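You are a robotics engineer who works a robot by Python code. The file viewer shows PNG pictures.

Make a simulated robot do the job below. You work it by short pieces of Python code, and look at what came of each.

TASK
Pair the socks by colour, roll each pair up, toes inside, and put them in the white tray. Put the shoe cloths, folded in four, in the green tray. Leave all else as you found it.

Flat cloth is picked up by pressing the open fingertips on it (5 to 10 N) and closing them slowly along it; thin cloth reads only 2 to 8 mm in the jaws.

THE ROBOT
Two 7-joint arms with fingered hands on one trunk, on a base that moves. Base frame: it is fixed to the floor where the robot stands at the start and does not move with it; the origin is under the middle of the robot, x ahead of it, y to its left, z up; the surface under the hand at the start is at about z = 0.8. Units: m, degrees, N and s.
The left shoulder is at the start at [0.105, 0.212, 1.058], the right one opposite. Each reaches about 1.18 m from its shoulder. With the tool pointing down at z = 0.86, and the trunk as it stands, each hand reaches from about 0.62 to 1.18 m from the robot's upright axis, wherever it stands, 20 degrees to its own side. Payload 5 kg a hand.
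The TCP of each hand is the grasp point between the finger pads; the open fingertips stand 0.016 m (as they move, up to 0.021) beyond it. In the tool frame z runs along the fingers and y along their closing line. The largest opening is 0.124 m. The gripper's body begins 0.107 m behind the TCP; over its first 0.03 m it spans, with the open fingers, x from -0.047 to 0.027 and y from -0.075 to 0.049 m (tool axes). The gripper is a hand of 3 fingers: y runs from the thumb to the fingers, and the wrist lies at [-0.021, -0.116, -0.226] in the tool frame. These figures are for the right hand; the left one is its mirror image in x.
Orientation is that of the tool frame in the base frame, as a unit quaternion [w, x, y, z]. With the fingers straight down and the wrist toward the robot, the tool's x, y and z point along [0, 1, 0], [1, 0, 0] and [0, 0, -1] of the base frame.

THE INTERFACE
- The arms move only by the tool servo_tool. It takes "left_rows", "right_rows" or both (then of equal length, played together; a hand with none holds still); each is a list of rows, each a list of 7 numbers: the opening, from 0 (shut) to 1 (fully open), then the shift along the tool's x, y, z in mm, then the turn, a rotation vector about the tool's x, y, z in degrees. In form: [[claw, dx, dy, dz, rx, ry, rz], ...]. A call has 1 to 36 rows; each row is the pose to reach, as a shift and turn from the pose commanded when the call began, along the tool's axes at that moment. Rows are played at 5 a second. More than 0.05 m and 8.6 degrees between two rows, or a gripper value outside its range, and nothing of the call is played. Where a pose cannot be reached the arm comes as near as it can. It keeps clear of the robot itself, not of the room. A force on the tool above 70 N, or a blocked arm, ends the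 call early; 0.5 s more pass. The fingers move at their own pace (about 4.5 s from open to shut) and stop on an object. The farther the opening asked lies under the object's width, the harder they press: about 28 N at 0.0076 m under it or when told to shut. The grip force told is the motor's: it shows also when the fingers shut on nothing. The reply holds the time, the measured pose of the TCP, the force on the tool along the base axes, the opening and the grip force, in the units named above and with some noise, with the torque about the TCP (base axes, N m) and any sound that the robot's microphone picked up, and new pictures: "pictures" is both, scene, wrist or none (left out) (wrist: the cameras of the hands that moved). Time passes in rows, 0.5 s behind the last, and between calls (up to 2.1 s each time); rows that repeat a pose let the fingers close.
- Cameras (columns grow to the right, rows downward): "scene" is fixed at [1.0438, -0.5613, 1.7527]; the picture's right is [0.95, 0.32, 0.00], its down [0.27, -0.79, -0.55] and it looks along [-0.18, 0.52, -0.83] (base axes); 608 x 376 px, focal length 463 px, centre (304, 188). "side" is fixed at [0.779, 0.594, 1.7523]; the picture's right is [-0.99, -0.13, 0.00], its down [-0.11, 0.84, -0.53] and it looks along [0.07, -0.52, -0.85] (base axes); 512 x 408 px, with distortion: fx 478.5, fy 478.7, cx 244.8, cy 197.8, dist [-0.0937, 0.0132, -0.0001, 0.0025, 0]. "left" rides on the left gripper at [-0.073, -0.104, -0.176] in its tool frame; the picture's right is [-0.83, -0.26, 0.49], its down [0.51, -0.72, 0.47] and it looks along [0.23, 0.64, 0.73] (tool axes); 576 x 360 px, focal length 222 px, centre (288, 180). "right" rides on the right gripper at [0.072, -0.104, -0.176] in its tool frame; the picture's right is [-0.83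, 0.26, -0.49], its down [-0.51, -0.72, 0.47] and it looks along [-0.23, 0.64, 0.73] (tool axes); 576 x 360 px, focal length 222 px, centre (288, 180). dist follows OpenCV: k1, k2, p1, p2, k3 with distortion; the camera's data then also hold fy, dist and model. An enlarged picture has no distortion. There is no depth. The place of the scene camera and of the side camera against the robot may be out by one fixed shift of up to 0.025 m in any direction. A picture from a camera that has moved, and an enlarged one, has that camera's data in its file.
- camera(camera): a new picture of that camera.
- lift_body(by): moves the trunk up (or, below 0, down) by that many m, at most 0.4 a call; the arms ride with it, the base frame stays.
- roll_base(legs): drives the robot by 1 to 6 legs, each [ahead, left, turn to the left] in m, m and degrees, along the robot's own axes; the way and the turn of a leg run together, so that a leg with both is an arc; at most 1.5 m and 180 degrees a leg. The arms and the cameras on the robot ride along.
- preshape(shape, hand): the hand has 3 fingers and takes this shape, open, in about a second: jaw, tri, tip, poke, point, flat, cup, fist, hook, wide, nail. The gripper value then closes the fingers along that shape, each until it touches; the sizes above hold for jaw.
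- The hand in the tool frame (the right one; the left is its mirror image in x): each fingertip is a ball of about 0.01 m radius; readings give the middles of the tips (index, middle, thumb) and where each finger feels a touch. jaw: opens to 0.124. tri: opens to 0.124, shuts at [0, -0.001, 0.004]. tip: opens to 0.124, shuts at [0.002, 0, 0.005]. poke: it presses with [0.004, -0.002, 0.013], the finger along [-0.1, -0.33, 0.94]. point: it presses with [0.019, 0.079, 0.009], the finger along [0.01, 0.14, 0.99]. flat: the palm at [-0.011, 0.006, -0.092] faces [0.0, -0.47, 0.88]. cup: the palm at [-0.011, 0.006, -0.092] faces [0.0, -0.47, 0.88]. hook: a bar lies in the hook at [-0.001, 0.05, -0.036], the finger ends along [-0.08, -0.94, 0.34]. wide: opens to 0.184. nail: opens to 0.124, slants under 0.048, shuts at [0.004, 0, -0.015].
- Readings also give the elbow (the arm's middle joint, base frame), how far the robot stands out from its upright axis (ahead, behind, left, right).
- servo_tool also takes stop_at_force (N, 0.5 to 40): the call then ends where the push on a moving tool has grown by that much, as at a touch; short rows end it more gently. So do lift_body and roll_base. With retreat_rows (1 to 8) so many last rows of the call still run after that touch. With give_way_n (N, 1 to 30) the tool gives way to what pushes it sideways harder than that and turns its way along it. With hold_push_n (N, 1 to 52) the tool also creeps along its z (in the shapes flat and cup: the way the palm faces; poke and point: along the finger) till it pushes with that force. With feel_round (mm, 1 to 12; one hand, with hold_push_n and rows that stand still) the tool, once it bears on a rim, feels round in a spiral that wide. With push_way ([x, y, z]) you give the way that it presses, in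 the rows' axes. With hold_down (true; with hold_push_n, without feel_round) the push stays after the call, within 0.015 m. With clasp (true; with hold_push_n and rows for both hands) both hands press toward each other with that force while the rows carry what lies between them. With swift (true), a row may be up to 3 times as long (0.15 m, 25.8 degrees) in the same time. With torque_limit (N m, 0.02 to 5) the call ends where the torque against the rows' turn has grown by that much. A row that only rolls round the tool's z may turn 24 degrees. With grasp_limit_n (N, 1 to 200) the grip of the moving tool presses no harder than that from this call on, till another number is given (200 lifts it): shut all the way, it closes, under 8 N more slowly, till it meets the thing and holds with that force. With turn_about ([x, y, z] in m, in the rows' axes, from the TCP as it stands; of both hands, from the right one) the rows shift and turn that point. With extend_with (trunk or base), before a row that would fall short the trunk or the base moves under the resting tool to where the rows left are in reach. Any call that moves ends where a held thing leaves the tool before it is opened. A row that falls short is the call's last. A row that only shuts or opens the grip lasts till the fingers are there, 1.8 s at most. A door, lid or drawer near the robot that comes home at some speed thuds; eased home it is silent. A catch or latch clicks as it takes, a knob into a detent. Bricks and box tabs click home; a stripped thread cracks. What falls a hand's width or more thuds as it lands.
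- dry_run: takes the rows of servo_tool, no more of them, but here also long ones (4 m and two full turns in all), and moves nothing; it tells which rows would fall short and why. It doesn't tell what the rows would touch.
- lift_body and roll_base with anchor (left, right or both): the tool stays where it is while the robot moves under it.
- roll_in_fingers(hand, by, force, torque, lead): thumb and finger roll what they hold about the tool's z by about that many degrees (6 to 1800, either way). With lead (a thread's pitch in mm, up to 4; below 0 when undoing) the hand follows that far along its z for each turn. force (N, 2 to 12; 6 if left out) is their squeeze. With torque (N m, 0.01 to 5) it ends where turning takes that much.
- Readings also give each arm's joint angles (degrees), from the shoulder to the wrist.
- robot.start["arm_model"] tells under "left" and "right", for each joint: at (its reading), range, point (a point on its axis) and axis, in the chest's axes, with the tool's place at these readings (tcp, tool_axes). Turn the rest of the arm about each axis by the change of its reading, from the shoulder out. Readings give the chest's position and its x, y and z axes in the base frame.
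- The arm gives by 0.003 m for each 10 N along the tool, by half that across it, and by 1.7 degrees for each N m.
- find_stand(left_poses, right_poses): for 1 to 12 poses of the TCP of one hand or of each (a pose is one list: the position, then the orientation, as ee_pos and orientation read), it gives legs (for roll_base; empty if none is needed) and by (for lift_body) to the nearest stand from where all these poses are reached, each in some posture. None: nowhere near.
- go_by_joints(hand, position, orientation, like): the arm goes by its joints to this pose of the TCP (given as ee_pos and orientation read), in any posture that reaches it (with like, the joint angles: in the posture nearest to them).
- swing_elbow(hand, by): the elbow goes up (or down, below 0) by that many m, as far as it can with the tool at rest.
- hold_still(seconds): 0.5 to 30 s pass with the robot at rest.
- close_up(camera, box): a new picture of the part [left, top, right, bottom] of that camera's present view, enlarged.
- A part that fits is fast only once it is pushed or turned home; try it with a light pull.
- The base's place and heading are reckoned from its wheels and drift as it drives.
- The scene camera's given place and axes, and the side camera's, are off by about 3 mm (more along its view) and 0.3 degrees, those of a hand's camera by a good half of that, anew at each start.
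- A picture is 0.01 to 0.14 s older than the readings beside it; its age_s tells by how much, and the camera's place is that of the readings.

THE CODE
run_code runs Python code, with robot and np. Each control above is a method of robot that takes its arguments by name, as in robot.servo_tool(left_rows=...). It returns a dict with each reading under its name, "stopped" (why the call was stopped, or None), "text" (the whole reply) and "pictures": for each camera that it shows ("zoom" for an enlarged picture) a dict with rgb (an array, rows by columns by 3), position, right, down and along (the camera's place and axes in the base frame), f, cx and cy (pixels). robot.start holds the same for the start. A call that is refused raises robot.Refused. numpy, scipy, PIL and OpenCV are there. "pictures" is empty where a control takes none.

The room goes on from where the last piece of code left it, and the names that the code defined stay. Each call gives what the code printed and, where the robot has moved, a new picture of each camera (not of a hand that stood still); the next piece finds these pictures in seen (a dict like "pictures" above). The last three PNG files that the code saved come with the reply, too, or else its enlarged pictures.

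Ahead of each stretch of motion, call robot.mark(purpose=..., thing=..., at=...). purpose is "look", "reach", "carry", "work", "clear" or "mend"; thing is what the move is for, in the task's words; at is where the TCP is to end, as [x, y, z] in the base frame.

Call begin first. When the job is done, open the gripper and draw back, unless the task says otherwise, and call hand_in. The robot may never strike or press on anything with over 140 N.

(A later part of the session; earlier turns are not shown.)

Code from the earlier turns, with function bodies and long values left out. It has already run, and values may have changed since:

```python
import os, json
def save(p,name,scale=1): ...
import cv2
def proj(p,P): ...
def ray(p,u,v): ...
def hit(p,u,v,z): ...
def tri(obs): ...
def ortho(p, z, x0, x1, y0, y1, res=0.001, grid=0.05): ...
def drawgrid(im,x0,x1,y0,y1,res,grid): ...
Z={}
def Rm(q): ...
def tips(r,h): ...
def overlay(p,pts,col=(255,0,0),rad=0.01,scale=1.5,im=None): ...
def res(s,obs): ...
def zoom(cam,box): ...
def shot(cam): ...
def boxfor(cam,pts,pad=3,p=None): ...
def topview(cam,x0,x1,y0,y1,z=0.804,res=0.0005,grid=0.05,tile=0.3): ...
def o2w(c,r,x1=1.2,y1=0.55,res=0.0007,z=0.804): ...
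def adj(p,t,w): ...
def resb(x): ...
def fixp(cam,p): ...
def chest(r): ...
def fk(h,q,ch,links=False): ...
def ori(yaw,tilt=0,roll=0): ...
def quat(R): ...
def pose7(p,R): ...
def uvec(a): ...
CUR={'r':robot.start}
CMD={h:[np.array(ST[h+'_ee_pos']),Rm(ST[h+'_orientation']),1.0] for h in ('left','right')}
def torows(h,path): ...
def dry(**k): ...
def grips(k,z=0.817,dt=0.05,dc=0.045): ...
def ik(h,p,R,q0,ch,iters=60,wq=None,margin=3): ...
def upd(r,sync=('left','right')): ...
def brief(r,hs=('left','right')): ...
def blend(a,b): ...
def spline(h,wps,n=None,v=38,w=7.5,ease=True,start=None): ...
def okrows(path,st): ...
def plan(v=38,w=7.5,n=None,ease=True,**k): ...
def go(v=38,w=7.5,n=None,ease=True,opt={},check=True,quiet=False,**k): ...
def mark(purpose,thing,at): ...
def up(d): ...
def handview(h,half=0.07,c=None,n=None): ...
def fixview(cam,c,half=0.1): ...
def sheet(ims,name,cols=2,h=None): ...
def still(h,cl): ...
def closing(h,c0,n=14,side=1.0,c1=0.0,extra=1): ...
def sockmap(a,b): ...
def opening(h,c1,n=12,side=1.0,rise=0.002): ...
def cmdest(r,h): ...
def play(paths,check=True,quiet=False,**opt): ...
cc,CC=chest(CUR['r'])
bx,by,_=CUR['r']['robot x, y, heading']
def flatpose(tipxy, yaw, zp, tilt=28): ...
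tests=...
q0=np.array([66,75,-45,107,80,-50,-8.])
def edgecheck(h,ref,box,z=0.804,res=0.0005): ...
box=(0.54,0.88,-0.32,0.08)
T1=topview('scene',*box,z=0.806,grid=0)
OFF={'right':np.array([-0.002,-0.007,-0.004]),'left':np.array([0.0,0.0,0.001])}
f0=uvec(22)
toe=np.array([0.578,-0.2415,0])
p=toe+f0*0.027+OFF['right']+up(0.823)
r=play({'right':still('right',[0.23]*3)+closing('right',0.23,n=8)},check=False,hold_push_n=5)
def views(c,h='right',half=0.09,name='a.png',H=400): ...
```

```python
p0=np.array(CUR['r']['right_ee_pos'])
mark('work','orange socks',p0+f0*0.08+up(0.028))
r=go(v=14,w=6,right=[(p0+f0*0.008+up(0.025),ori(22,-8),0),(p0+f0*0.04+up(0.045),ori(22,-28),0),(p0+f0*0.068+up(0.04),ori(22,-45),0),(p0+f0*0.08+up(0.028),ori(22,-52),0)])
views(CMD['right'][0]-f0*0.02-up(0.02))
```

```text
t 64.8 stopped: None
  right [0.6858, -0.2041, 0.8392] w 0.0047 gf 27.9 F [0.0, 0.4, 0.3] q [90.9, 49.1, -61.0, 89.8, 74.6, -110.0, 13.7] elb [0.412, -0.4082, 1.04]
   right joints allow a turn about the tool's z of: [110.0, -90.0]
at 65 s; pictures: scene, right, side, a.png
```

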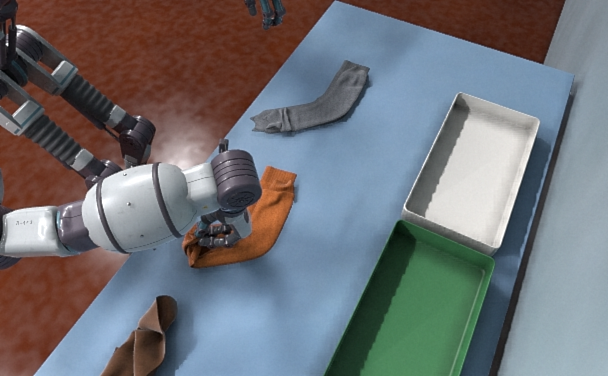

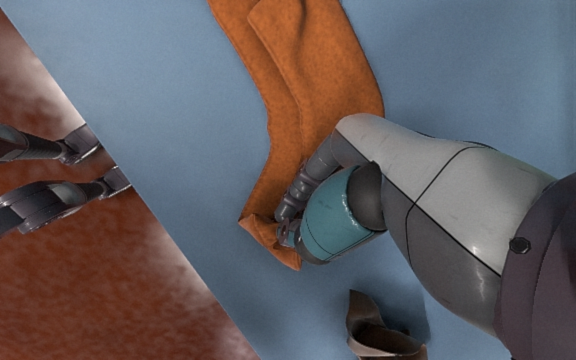

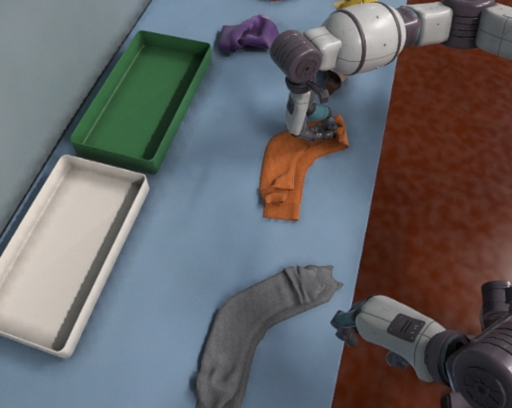

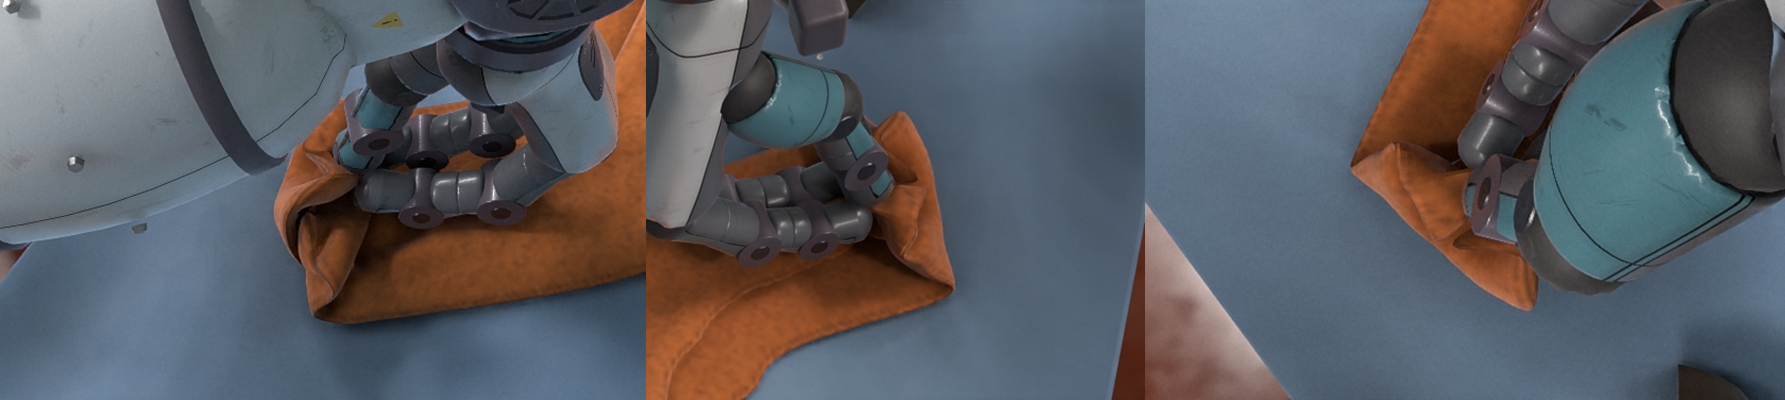

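```python
p1=CMD['right'][0].copy()
a=spline('right',[(p1+f0*0.016-up(0.008),ori(22,-52),0)],n=4)
a+=[(a[-1][0]+up(0.001*i),a[-1][1],c) for i,c in enumerate((0.06,0.1,0.14,0.14))]
a+=spline('right',[(a[-1][0]+f0*0.02+up(0.02),ori(22,-48),0.2),(a[-1][0]+f0*0.0+up(0.06),ori(22,-20),0.35)],start=a[-1],v=20)
r=play({'right':a})
views(p1*[1,1,0]+up(0.81))
```

```text
t 68.9 stopped: None
  right [0.701, -0.1977, 0.8945] w 0.0418 gf 0.0 F [-0.1, 0.2, -0.1] q [91.4, 64.8, -59.4, 109.0, 74.5, -81.2, 18.3] elb [0.3222, -0.4872, 1.095]
   right joints allow a turn about the tool's z of: [160.0, -180.0]
at 69 s; pictures: scene, right, side, a.png
```

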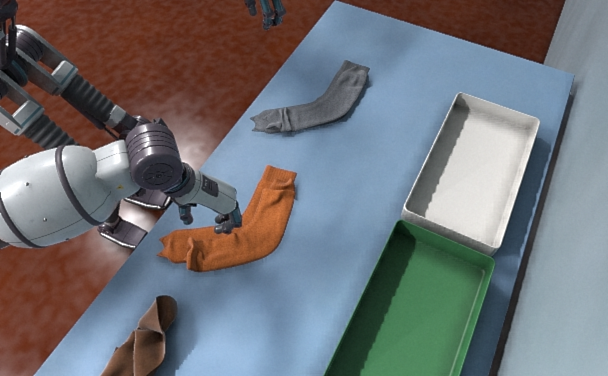

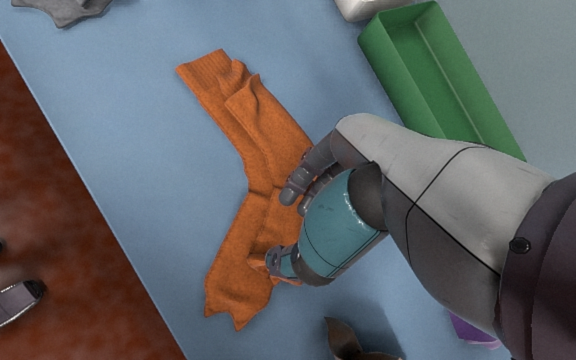

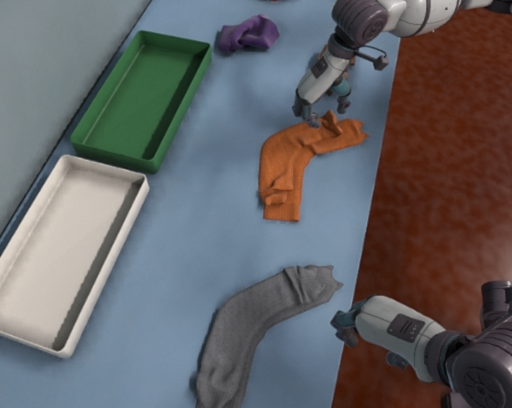

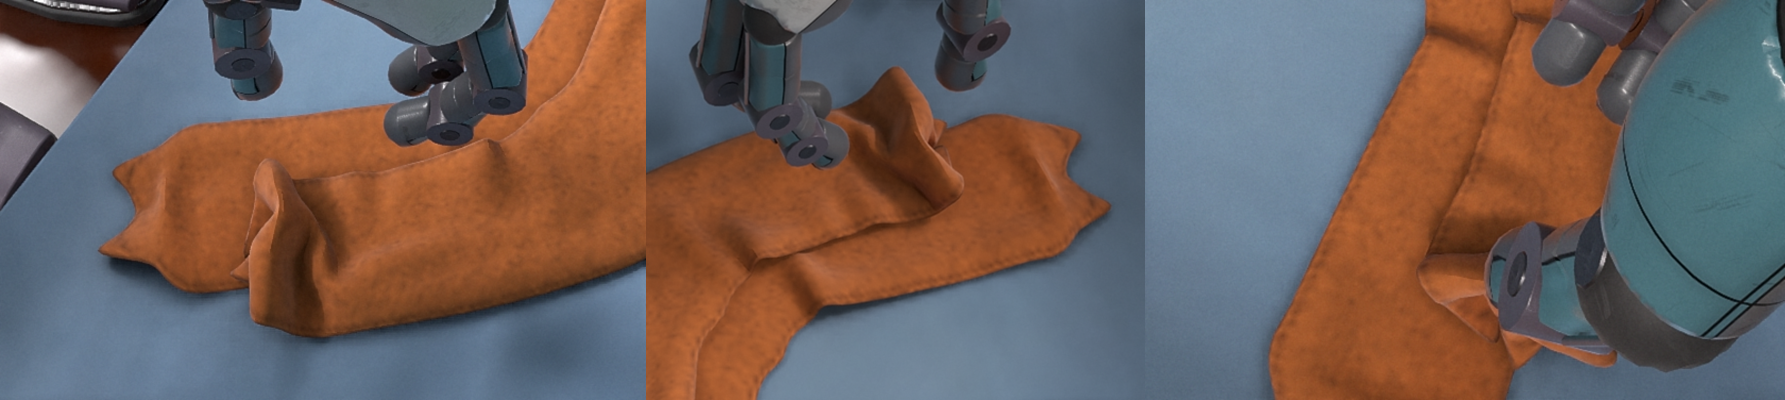

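```python
c=np.array([0.65,-0.23,0.81])
Z['a']=fixview('scene',c,0.065); Z['b']=fixview('side',c,0.065); Z['c']=handview('right',0.06,c=c); Z['d']=handview('left',0.07,c=c)
sheet([Z['a'],Z['b'],Z['c'],Z['d']],'a.png',h=480)
box=(0.54,0.88,-0.32,0.08)
sheet([topview('scene',*box,z=0.808),topview('side',*box,z=0.808)],'b.png',h=680)
```

```text
at 69 s; pictures: a.png, b.png
```

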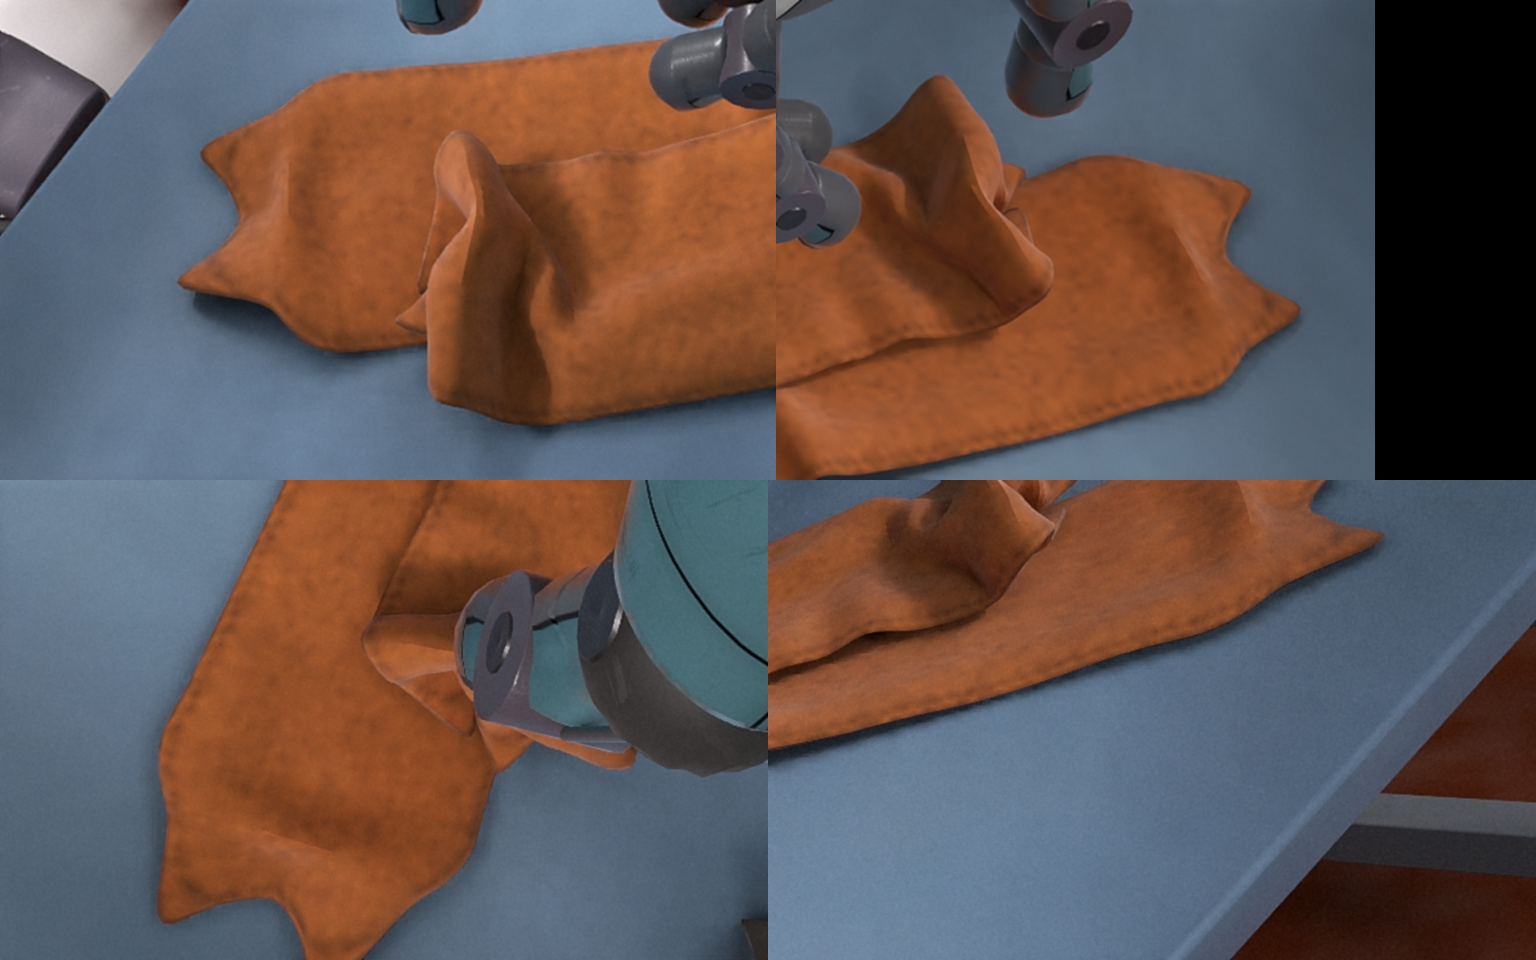

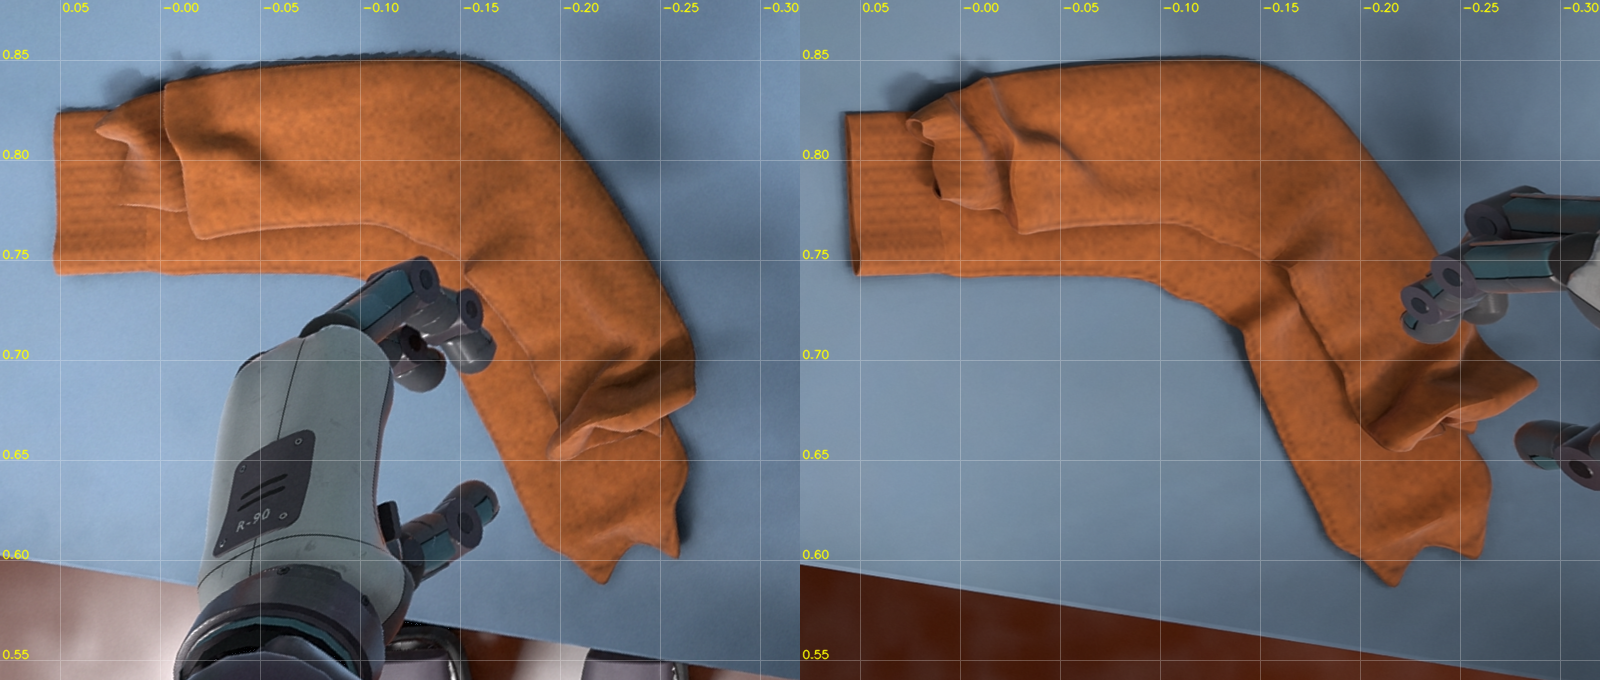

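```python
f0=uvec(23); n0=uvec(113); toe=np.array([0.5945,-0.240,0])
def SP(s,l,z,h=None): return toe+f0*s/1000+n0*l/1000+up(z)+(OFF[h] if h else 0)
mark('mend','orange socks',SP(25,0,0.816,'right'))
r=upd(robot.preshape(shape='poke',hand='left')); print(r['left_fingertips'],r['left_width']); CMD['left'][2]=1.0
pl=SP(95,105,0.865,'left'); p=SP(25,0,0.822,'right')
P=plan(v=35,right=[(p+up(0.035)+f0*0.01,ori(23),0.22),(p,ori(23),0.2)],left=[(np.array([0.64,0.1,0.95]),ori(-55,15),1.0),(pl,ori(-67,30),1.0)])
print(dry(**P))
q,ep,er,pts=ik('left',SP(100,33,0.825,'left'),ori(-67,30),np.array(r['left_joint angles']),chest(r)); print(q.round(0),ep,pts.round(2))
```

```text
[[-0.006, -0.0044, 0.0019], [0.012, -0.0041, -0.055], [-0.0236, 0.006, -0.044]] 0.0
every row is in reach
left fingertips at the last pose, as now bent (base frame): [[0.635, -0.105, 0.862], [0.641, -0.072, 0.911], [0.614, -0.099, 0.907]]
right fingertips at the last pose, as now bent (base frame): [[0.641, -0.217, 0.813], [0.65, -0.24, 0.813], [0.585, -0.252, 0.814]]
[ 69.  11. -59. 102.  41. -44.   0.] 9.712914408755276e-05 [[ 0.11  0.27  1.19]
 [ 0.11  0.36  1.19]
 [ 0.2   0.38  1.08]
 [ 0.42  0.41  0.83]
 [ 0.5   0.29  0.86]
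 [ 0.61  0.03  0.96]
 [ 0.63 -0.01  0.94]]
at 70 s; pictures: scene, left, side
```

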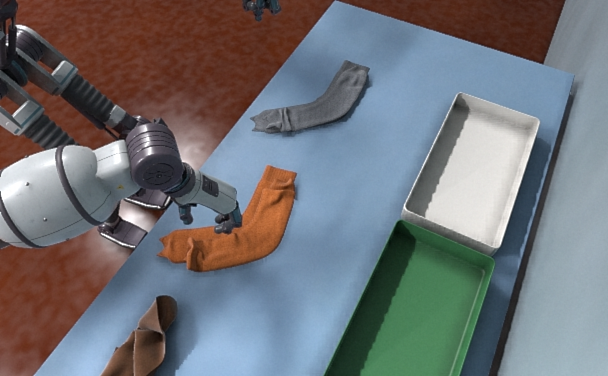

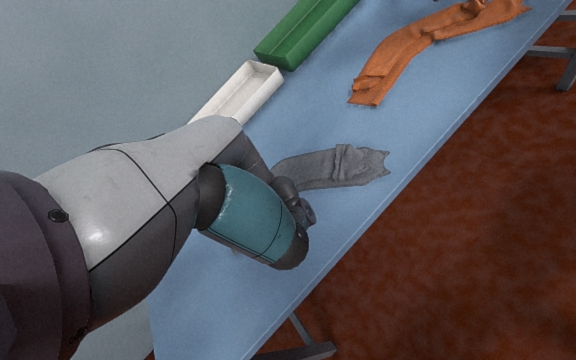

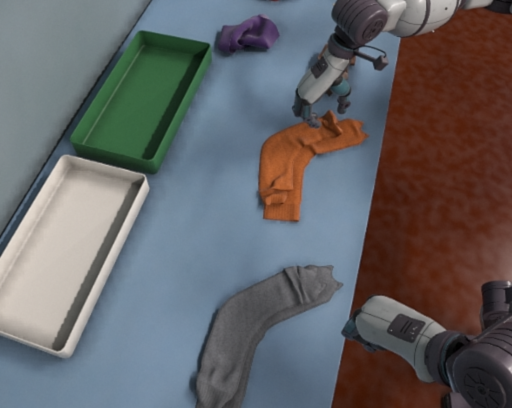

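```python
r=play(P)
r=play({'right':still('right',[0.2]*3)+closing('right',0.2,n=7)},check=False,hold_push_n=5)
p0=np.array(r['right_ee_pos'])
mark('work','orange socks',p0+f0*0.09+up(0.022))
r=go(v=14,w=6,right=[(p0+f0*0.006+up(0.025),ori(23,-8),0),(p0+f0*0.038+up(0.046),ori(23,-25),0),(p0+f0*0.072+up(0.04),ori(23,-42),0),(p0+f0*0.092+up(0.022),ori(23,-50),0)])
def views4(c,half=0.07,name='a.png',H=430,hs=('right','left')):
    V=[fixview('scene',c,half),fixview('side',c,half)]+[handview(h,half*0.85,c=c) for h in hs]
    Z['v']=V; sheet(V,name,cols=2,h=H); return V
V=views4(SP(100,0,0.815))
```

```text
t 74.2 stopped: None
  right [0.6153, -0.2383, 0.8176] w 0.027 gf 0.0 F [0.0, -0.1, -0.3] q [72.6, 86.5, -61.1, 124.7, 61.6, -41.4, 24.6] elb [0.164, -0.543, 1.159]
  left [0.6413, -0.1058, 0.8653] w 0.0 gf 0.1 F [0.2, 0.0, -0.8] q [65.4, 15.8, -52.9, 113.5, 41.9, -50.9, -0.3] elb [0.3962, 0.459, 0.8201]
   left joints allow a turn about the tool's z of: [210.0, -120.0] | right joints allow a turn about the tool's z of: [140.0, -200.0]
t 77.1 stopped: None
  right [0.6241, -0.234, 0.8124] w 0.0028 gf 27.9 F [1.0, -1.4, 6.9] q [72.5, 84.9, -60.9, 123.6, 60.9, -41.8, 24.6] elb [0.172, -0.5411, 1.149]
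   left_mean force: [0.22, -0.36, -0.32] | right_mean force: [-0.07, -0.64, 6.02] | right joints allow a turn about the tool's z of: [140.0, -200.0]
t 80.1 stopped: None
  right [0.7084, -0.1982, 0.8341] w 0.0 gf 28.4 F [-0.1, 0.1, 0.3] q [95.0, 48.4, -66.4, 87.1, 76.0, -105.6, 12.1] elb [0.425, -0.4028, 1.056]
   right joints allow a turn about the tool's z of: [110.0, -90.0]
at 80 s; pictures: scene, right, left, side, a.png
```

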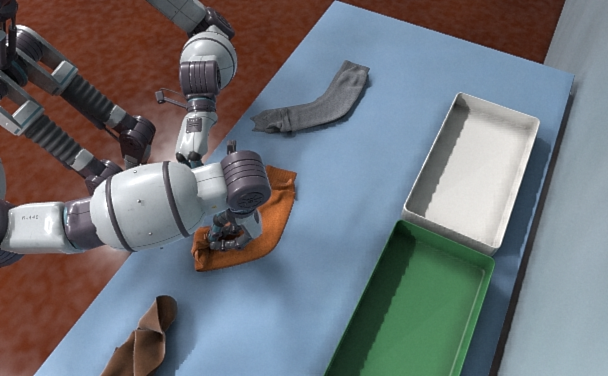

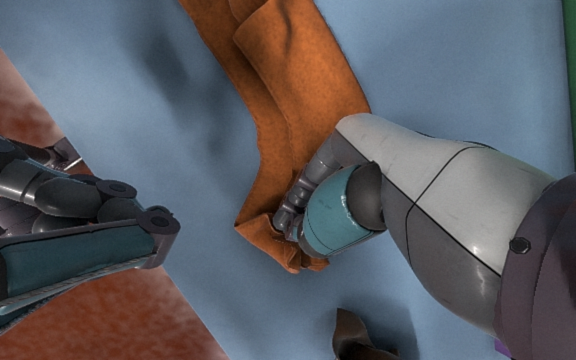

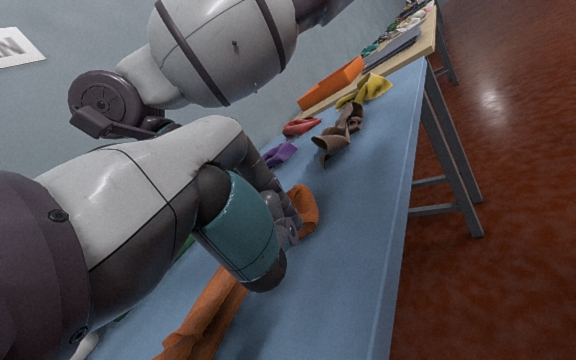

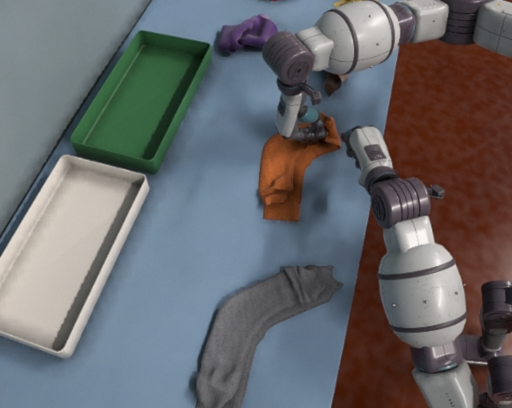

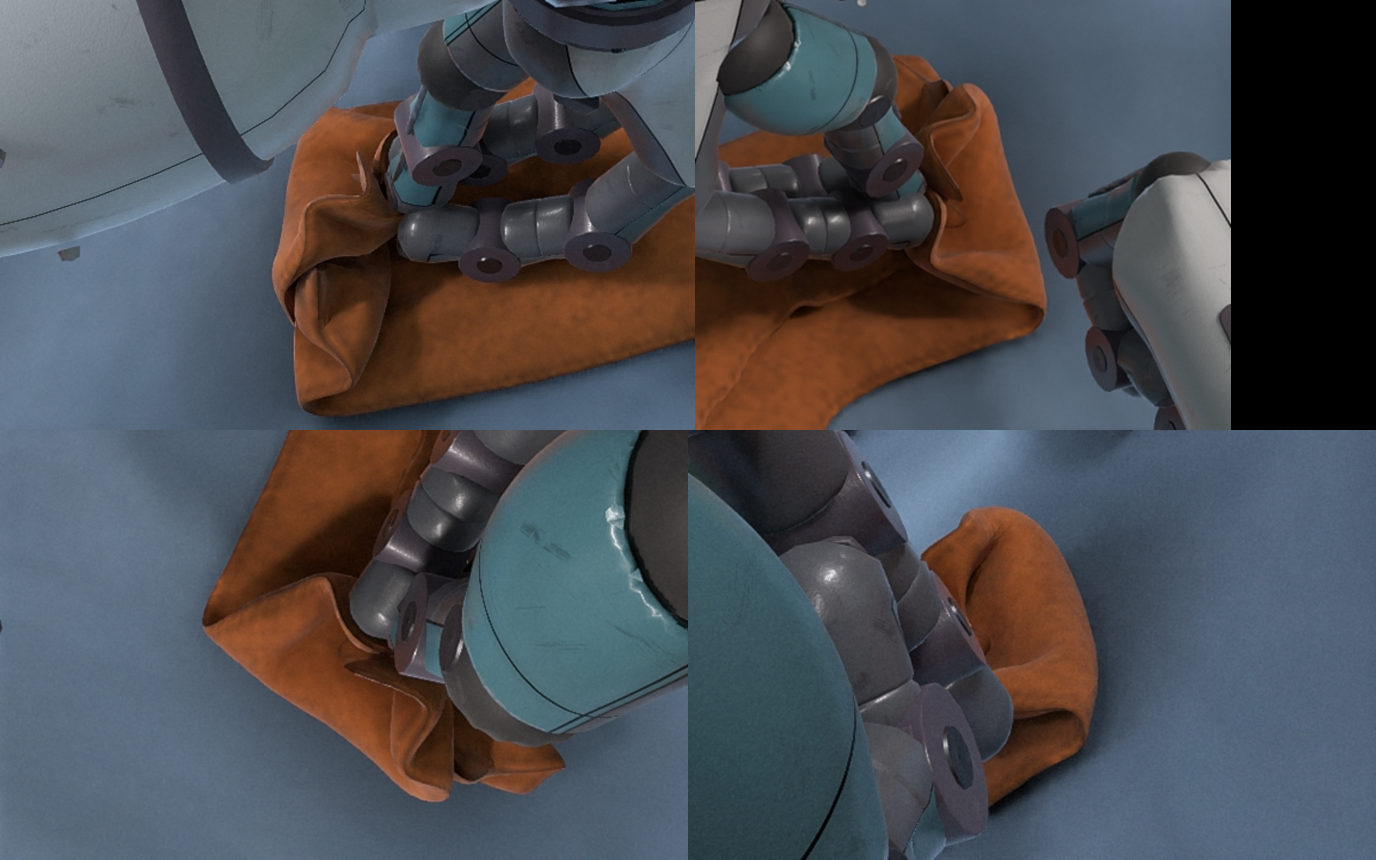

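```python
LAY={}
def sheet(ims,name,cols=2,h=None):
    h=h or 400; lay=[]; out=[]
    for k,p in enumerate(ims):
        i=p['rgb'] if isinstance(p,dict) else p; s=h/i.shape[0]
        o=cv2.resize(i,(int(round(i.shape[1]*s)),h),interpolation=cv2.INTER_CUBIC if s>=1 else cv2.INTER_AREA)
        x0=sum(a.shape[1] for a in out[k-k%cols:k]); lay.append((p,x0,(k//cols)*h,s,o.shape[1],h)); out.append(o)
    rows=[np.hstack(out[i:i+cols]) for i in range(0,len(out),cols)]; W=max(a.shape[1] for a in rows)
    save(np.vstack([np.pad(a,((0,0),(0,W-a.shape[1]),(0,0))) for a in rows]),name); LAY[name]=lay
def px(x,y,name='a.png'):
    for p,x0,y0,s,w,h in LAY[name]:
        if x0<=x<x0+w and y0<=y<y0+h: return (p,(x-x0)/s,(y-y0)/s)
def T3(*pts,name='a.png'):
    X,e=tri([px(*a,name=name) for a in pts]); return X.round(4),np.round(e,4)
def H3(pt,z,name='a.png'): return hit(*px(*pt,name=name),z).round(4)
def toS(X): d=np.array(X)-toe; return np.round([d@f0*1000,d@n0*1000,X[2]*1000-800],1)
sheet(V,'a.png',h=430); os.remove('a.png')
# hand cameras moved into the fixed cameras' frame
def truecam(p,h): p=dict(p); p['position']=p['position']-OFF[h]; return p
V[2]=truecam(V[2],'right'); V[3]=truecam(V[3],'left'); sheet(V,'a.png',h=430); os.remove('a.png')
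for nm,pp in {'rear inner':[(1043,320),(205,625),(1085,750)],'shoulder':[(915,255),(335,575)],'top outer':[(275,275),(965,88),(435,798)],'outer low':[(305,410),(563,768)]}.items():
    X,e=T3(*pp); print(nm,X,e,toS(X))
print('tcp',toS(CMD['right'][0]-OFF['right']),[toS(t-OFF['right']) for t in tips(CUR['r'],'right')])
```

```text
rear inner [ 0.6596 -0.1659  0.8086] [0.0018 0.0038 0.0051] [88.9 42.8  8.6]
shoulder [ 0.702  -0.1708  0.8303] [0.0011 0.0011] [126.   21.7  30.3]
top outer [ 0.6879 -0.2366  0.8396] [0.0033 0.0032 0.0004] [ 87.3 -33.4  39.6]
outer low [ 0.7124 -0.2683  0.82  ] [0.0058 0.0058] [ 97.5 -72.1  20. ]
tcp [125.8  -0.4  38.1] [array([125. ,   5.5,  34.3]), array([128. , -18.4,  27.8]), array([127.6,  -5.7,  37.1])]
at 80 s; pictures: none, as the robot has not moved
```

```python
PK=np.array([-0.006,-0.0044,0.0019]); RL=ori(-67,30)
def pin(s,l,hgt,R=None): R=RL if R is None else R; return (SP(s,l,0.8+hgt/1000,'left')-R@PK,R,1.0)
mark('work','orange socks',pin(110,29,18)[0])
r=go(v=22,left=[pin(104,55,58),pin(107,31,42)],right=[(CMD['right'][0]+f0*0.006-up(0.002),CMD['right'][1],0)])
r=go(n=5,ease=False,left=[pin(110,29,13)],opt=dict(stop_at_force=2.0))
print(toS(tips(r,'left')[0]-OFF['left']))
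V=views4(SP(105,0,0.815))
```

```text
t 81.6 stopped: None
  left [0.6877, -0.1699, 0.8471] w 0.0 gf 0.1 F [0.2, -0.6, 0.0] q [68.9, 8.5, -54.8, 101.3, 42.2, -47.3, -3.4] elb [0.4231, 0.3979, 0.829]
  right [0.7141, -0.1966, 0.8318] w 0.0 gf 28.3 F [-0.2, 0.1, 0.2] q [95.1, 47.7, -66.5, 86.1, 75.6, -105.4, 11.8] elb [0.4291, -0.3989, 1.055]
   left joints allow a turn about the tool's z of: [80.0, -110.0] | right joints allow a turn about the tool's z of: [110.0, -90.0]
t 83.6 stopped: stopped in row 5 (left hand): the force on the tool changed by as much as was asked (hand on the other arm); the commanded pose now lies on the row's line, as far along as the tool got
  left [0.6901, -0.1702, 0.8235] w 0.0 gf 0.2 F [-0.1, -0.4, 0.2] q [67.8, 8.7, -55.5, 99.6, 42.3, -44.8, -5.1] elb [0.4158, 0.3999, 0.8229]
   left_touch: [-, [0.0264, 0.0434, -0.031], -] | right_touch: [-, -, [0.0049, -0.0252, -0.0275]] | left joints allow a turn about the tool's z of: [80.0, -110.0] | stopped in row 5 (left hand): the force on the tool changed by as much as was asked (hand on the other arm); the commanded pose now lies on the row's line, as far along as the tool got
[110.4  23.1  20. ]
at 84 s; pictures: scene, right, left, side, a.png
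```

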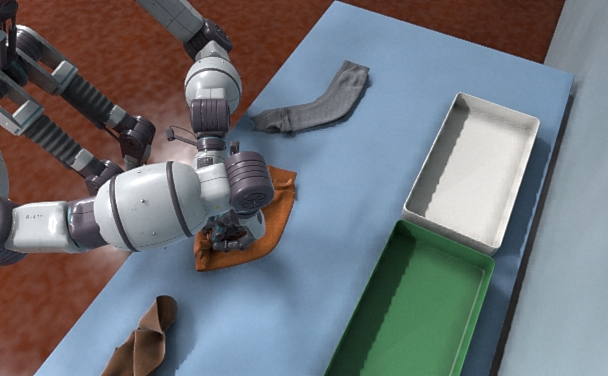

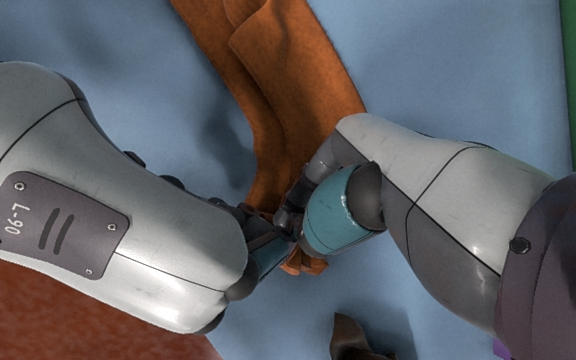

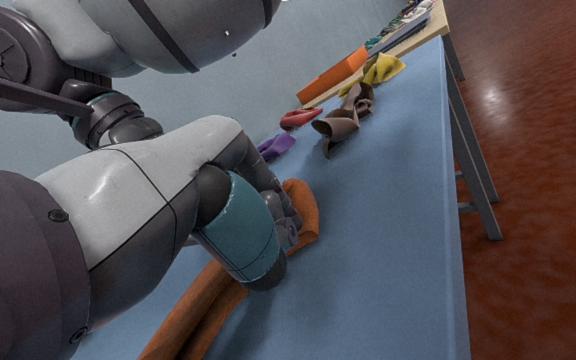

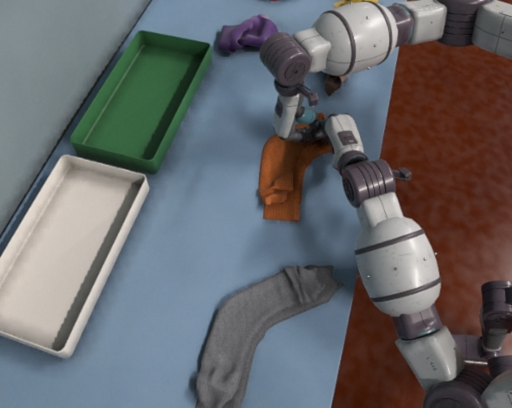

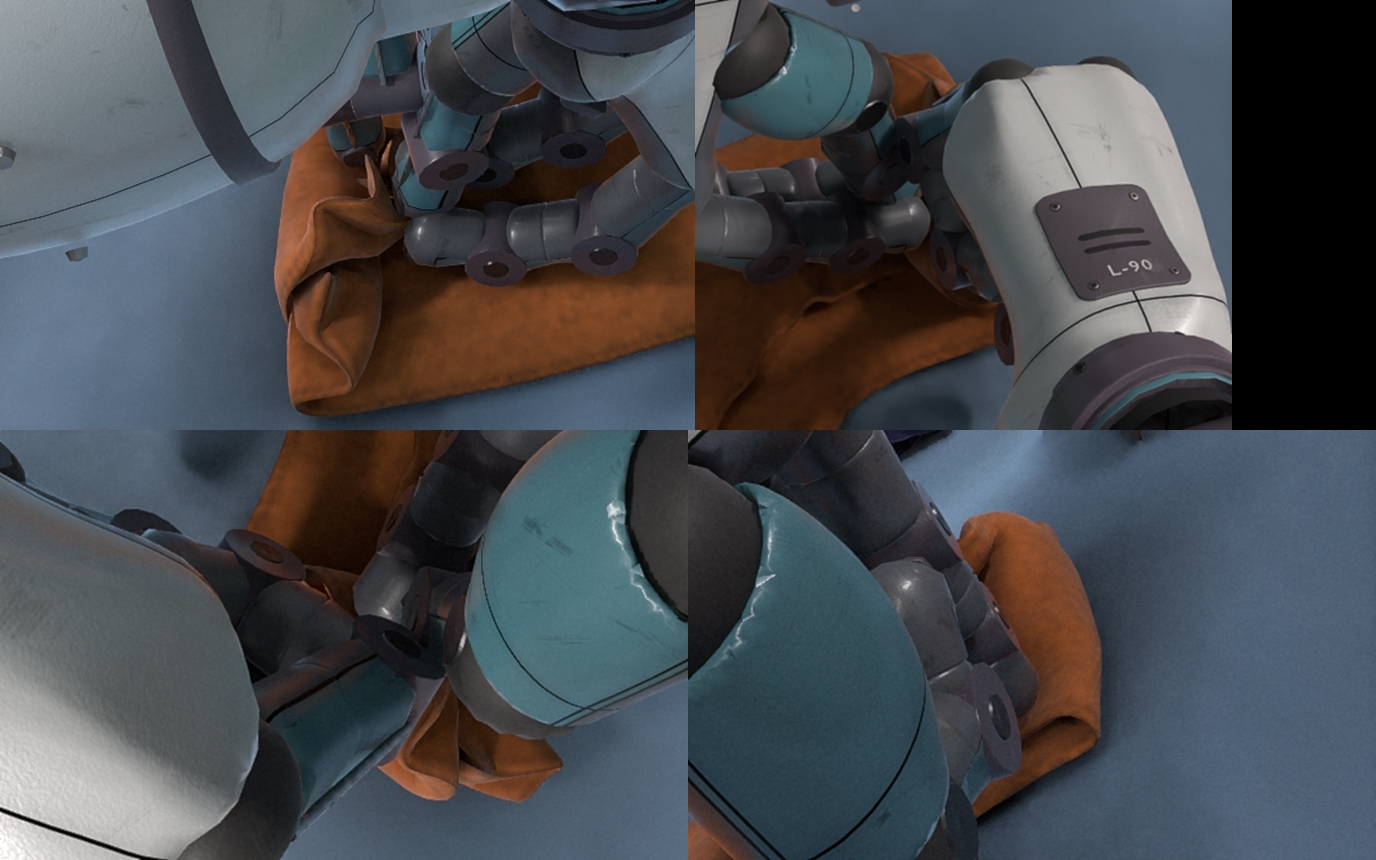

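```python
p1=CMD['right'][0].copy(); R1=CMD['right'][1]
a=[(p1+f0*0.001*i-n0*0.001*i,R1,c) for i,c in enumerate((0.05,0.09,0.13,0.13))]
a+=spline('right',[(p1+f0*0.028-n0*0.008+up(0.016),ori(23,-48),0.16),(p1+f0*0.03-n0*0.025+up(0.05),ori(23,-30),0.3),(SP(103,-28,0.885,'right'),ori(23,20,0),0.5)],start=a[-1],v=22)
RL=ori(-42,30)
b=still('left',[1.0]*9); b+=spline('left',[pin(110,25,17)],n=len(a)-9)
print(ori(0,0,15).round(2))
r=play({'right':a,'left':b}); print(toS(tips(r,'left')[0]-OFF['left']))
def views4(c,half=0.07,name='a.png',H=430,hs=('right','left')):
    V=[fixview('scene',c,half),fixview('side',c,half)]+[truecam(handview(h,half*0.85,c=c),h) for h in hs]
    Z['v']=V; sheet(V,name,cols=2,h=H); return V
V=views4(SP(105,-10,0.815))
```

```text
[[ 0.    1.    0.  ]
 [ 0.97  0.    0.26]
 [ 0.26  0.   -0.97]]
t 87.9 stopped: None
  right [0.6984, -0.2321, 0.8807] w 0.0605 gf 0.1 F [0.8, -0.3, 0.5] q [65.6, 86.0, -51.5, 121.1, 52.8, -23.7, 30.6] elb [0.1638, -0.542, 1.1539]
  left [0.6932, -0.1711, 0.822] w 0.0 gf 0.1 F [0.2, -0.3, -0.1] q [55.5, -1.0, -50.2, 104.8, 3.0, -56.1, 17.5] elb [0.333, 0.3211, 0.7679]
   left joints allow a turn about the tool's z of: [230.0, -90.0] | right joints allow a turn about the tool's z of: [140.0, 0.0]
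[114.9  19.4  18.5]
at 88 s; pictures: scene, right, left, side, a.png
```

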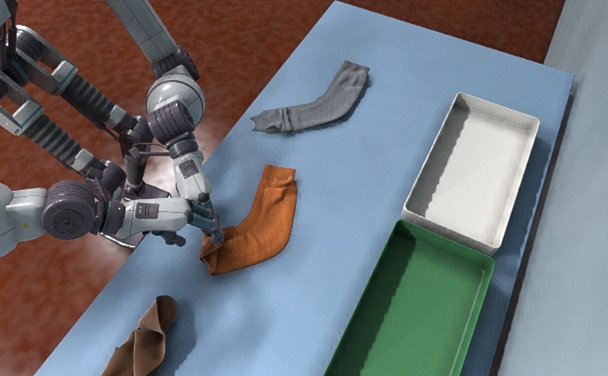

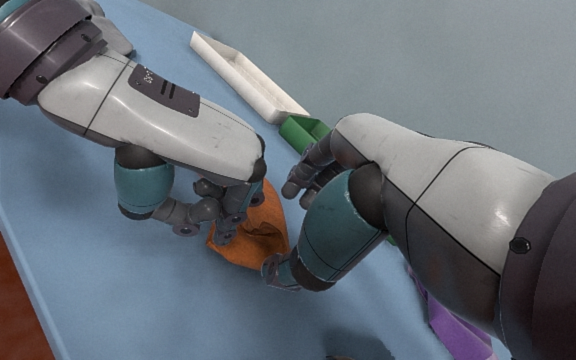

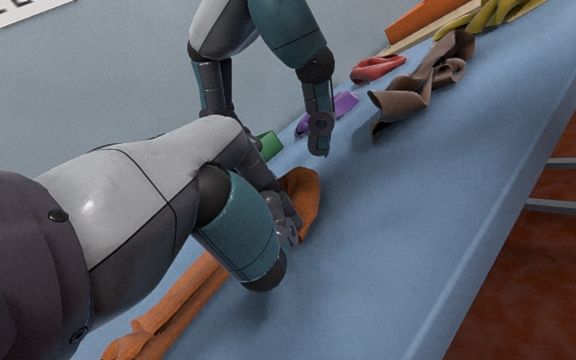

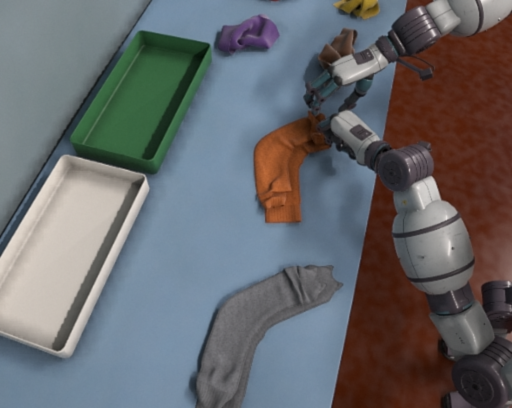

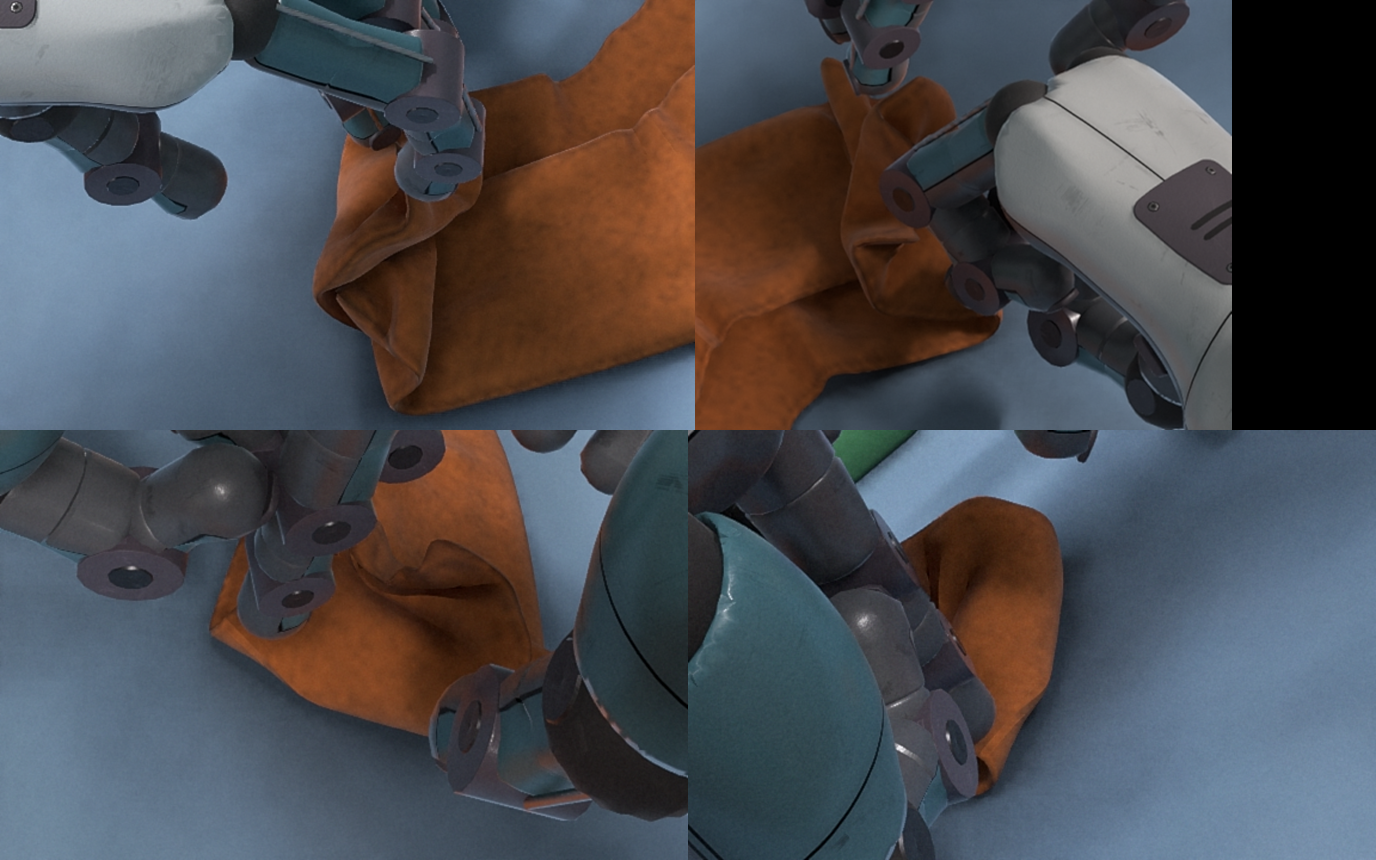

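```python
print(CUR['r']['left_fingertips'],CUR['r']['right_fingertips'])
for nm,pp in {'rear inner':[(1000,318),(210,630),(985,790)],'top outer':[(315,290),(950,100),(1045,515)],'outer low':[(400,410),(828,60)],'shoulder':[(875,315),(250,535)],'spike':[(478,195),(848,255)]}.items():
    X,e=T3(*pp); print(nm,X,e,toS(X))
box=(0.6,0.9,-0.32,0.08)
sheet([topview('scene',*box,z=0.808),topview('side',*box,z=0.808)],'b.png',h=600)
```

```text
[[-0.0049, 0.002, 0.004], [0.0134, -0.0043, -0.0572], [-0.0082, -0.0043, -0.0498]] [[0.0084, 0.0402, 0.0053], [-0.0155, 0.042, 0.0056], [0.0, -0.0413, 0.0043]]
rear inner [ 0.6802 -0.1701  0.8075] [0.0025 0.0025 0.0043] [106.2  30.9   7.5]
top outer [ 0.7035 -0.2425  0.8337] [0.0006 0.0005 0.0006] [ 99.4 -44.9  33.7]
outer low [ 0.743  -0.2669  0.8206] [0.001 0.001] [126.2 -82.8  20.6]
shoulder [ 0.7164 -0.1602  0.8104] [0.0066 0.0066] [143.4  25.8  10.4]
spike [ 0.7314 -0.1876  0.8137] [0.0002 0.0002] [146.5  -5.3  13.7]
at 88 s; pictures: b.png
```

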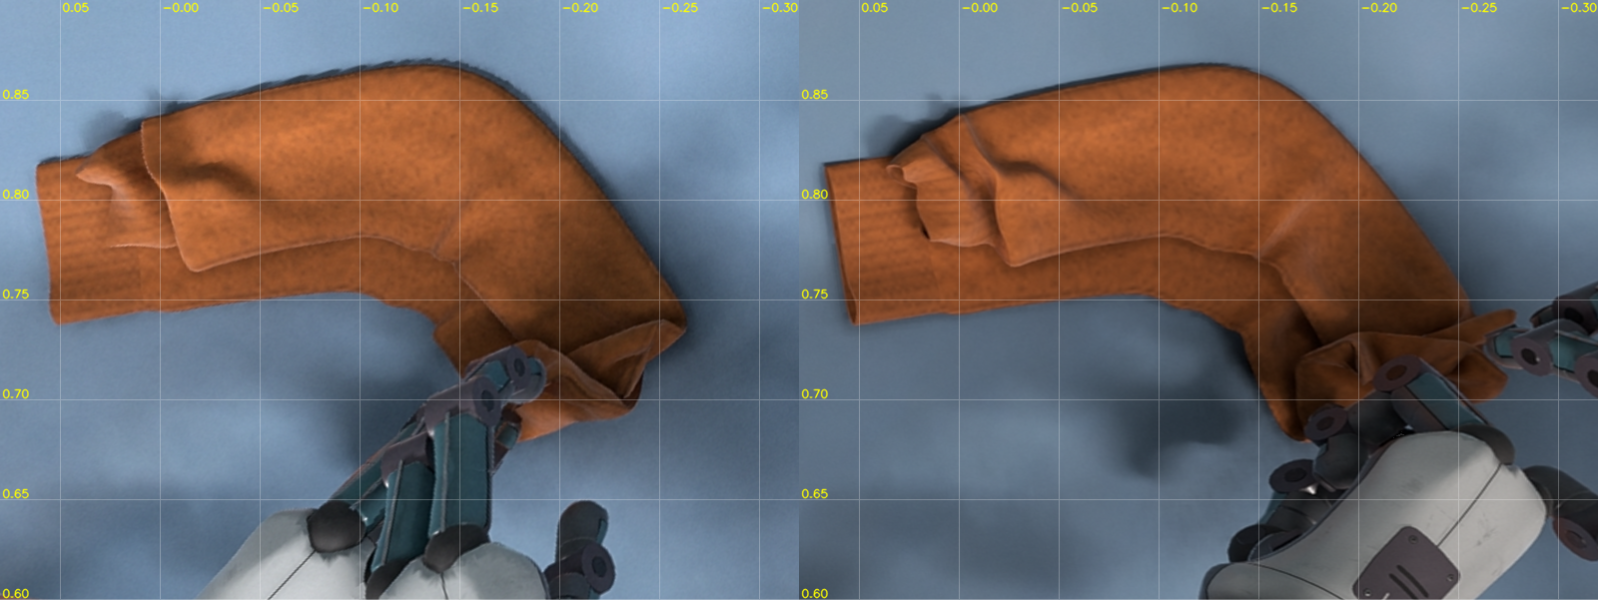

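```python
ZT={'right':0.7945,'left':0.7995}   # table height in each arm's told frame
def thumb_loc(c): return np.array([0,-(0.0105+0.062*c),0.004])
def scoop(h,O,yaw,tilt,roll,s0,s1,c0,hgt=11,n=11,c1=0.06):
    """thumb ball slides from s0 to s1 (mm along yaw from O) at height hgt while the jaw shuts"""
    R=ori(yaw,tilt,roll); f=uvec(yaw); O=np.array([O[0]+OFF[h][0],O[1]+OFF[h][1],ZT[h]+hgt/1000])
    at=lambda s,c:(O+f*s/1000-R@thumb_loc(c),R,c)
    cs=np.linspace(c0,c1,n+1); ss=np.linspace(s0,s1,n+1)
    path=[at(s,c) for s,c in zip(ss,cs)]
    return path[0],path[1:]+[(path[-1][0],R,0.0)]*2
O=SP(103,-28,0)
st,cl=scoop('right',O,30,30,6,-25,9,0.42)
mark('work','orange socks',cl[-1][0])
a=spline('right',[(st[0]+up(0.02)-uvec(30)*0.006,st[1],0.42),st],v=18)
r=play({'right':a+cl}); print(r['right_fingertips'])
V=views4(O+up(0.815)+uvec(30)*0.02)
```

```text
t 93.3 stopped: None
  right [0.7152, -0.223, 0.8169] w 0.0084 gf 28.0 F [0.9, -0.3, 0.9] q [55.3, 80.8, -49.1, 110.0, 133.2, -7.0, -56.7] elb [0.1749, -0.5351, 1.1071]
   left_mean force: [0.12, -0.37, -0.43] | right_mean force: [0.8, -0.35, 0.77] | right joints allow a turn about the tool's z of: [0.0, -170.0]
[[0.0099, 0.0153, 0.0039], [-0.016, 0.0107, 0.0035], [0.0013, -0.0068, 0.0011]]
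at 93 s; pictures: scene, right, side, a.png
```

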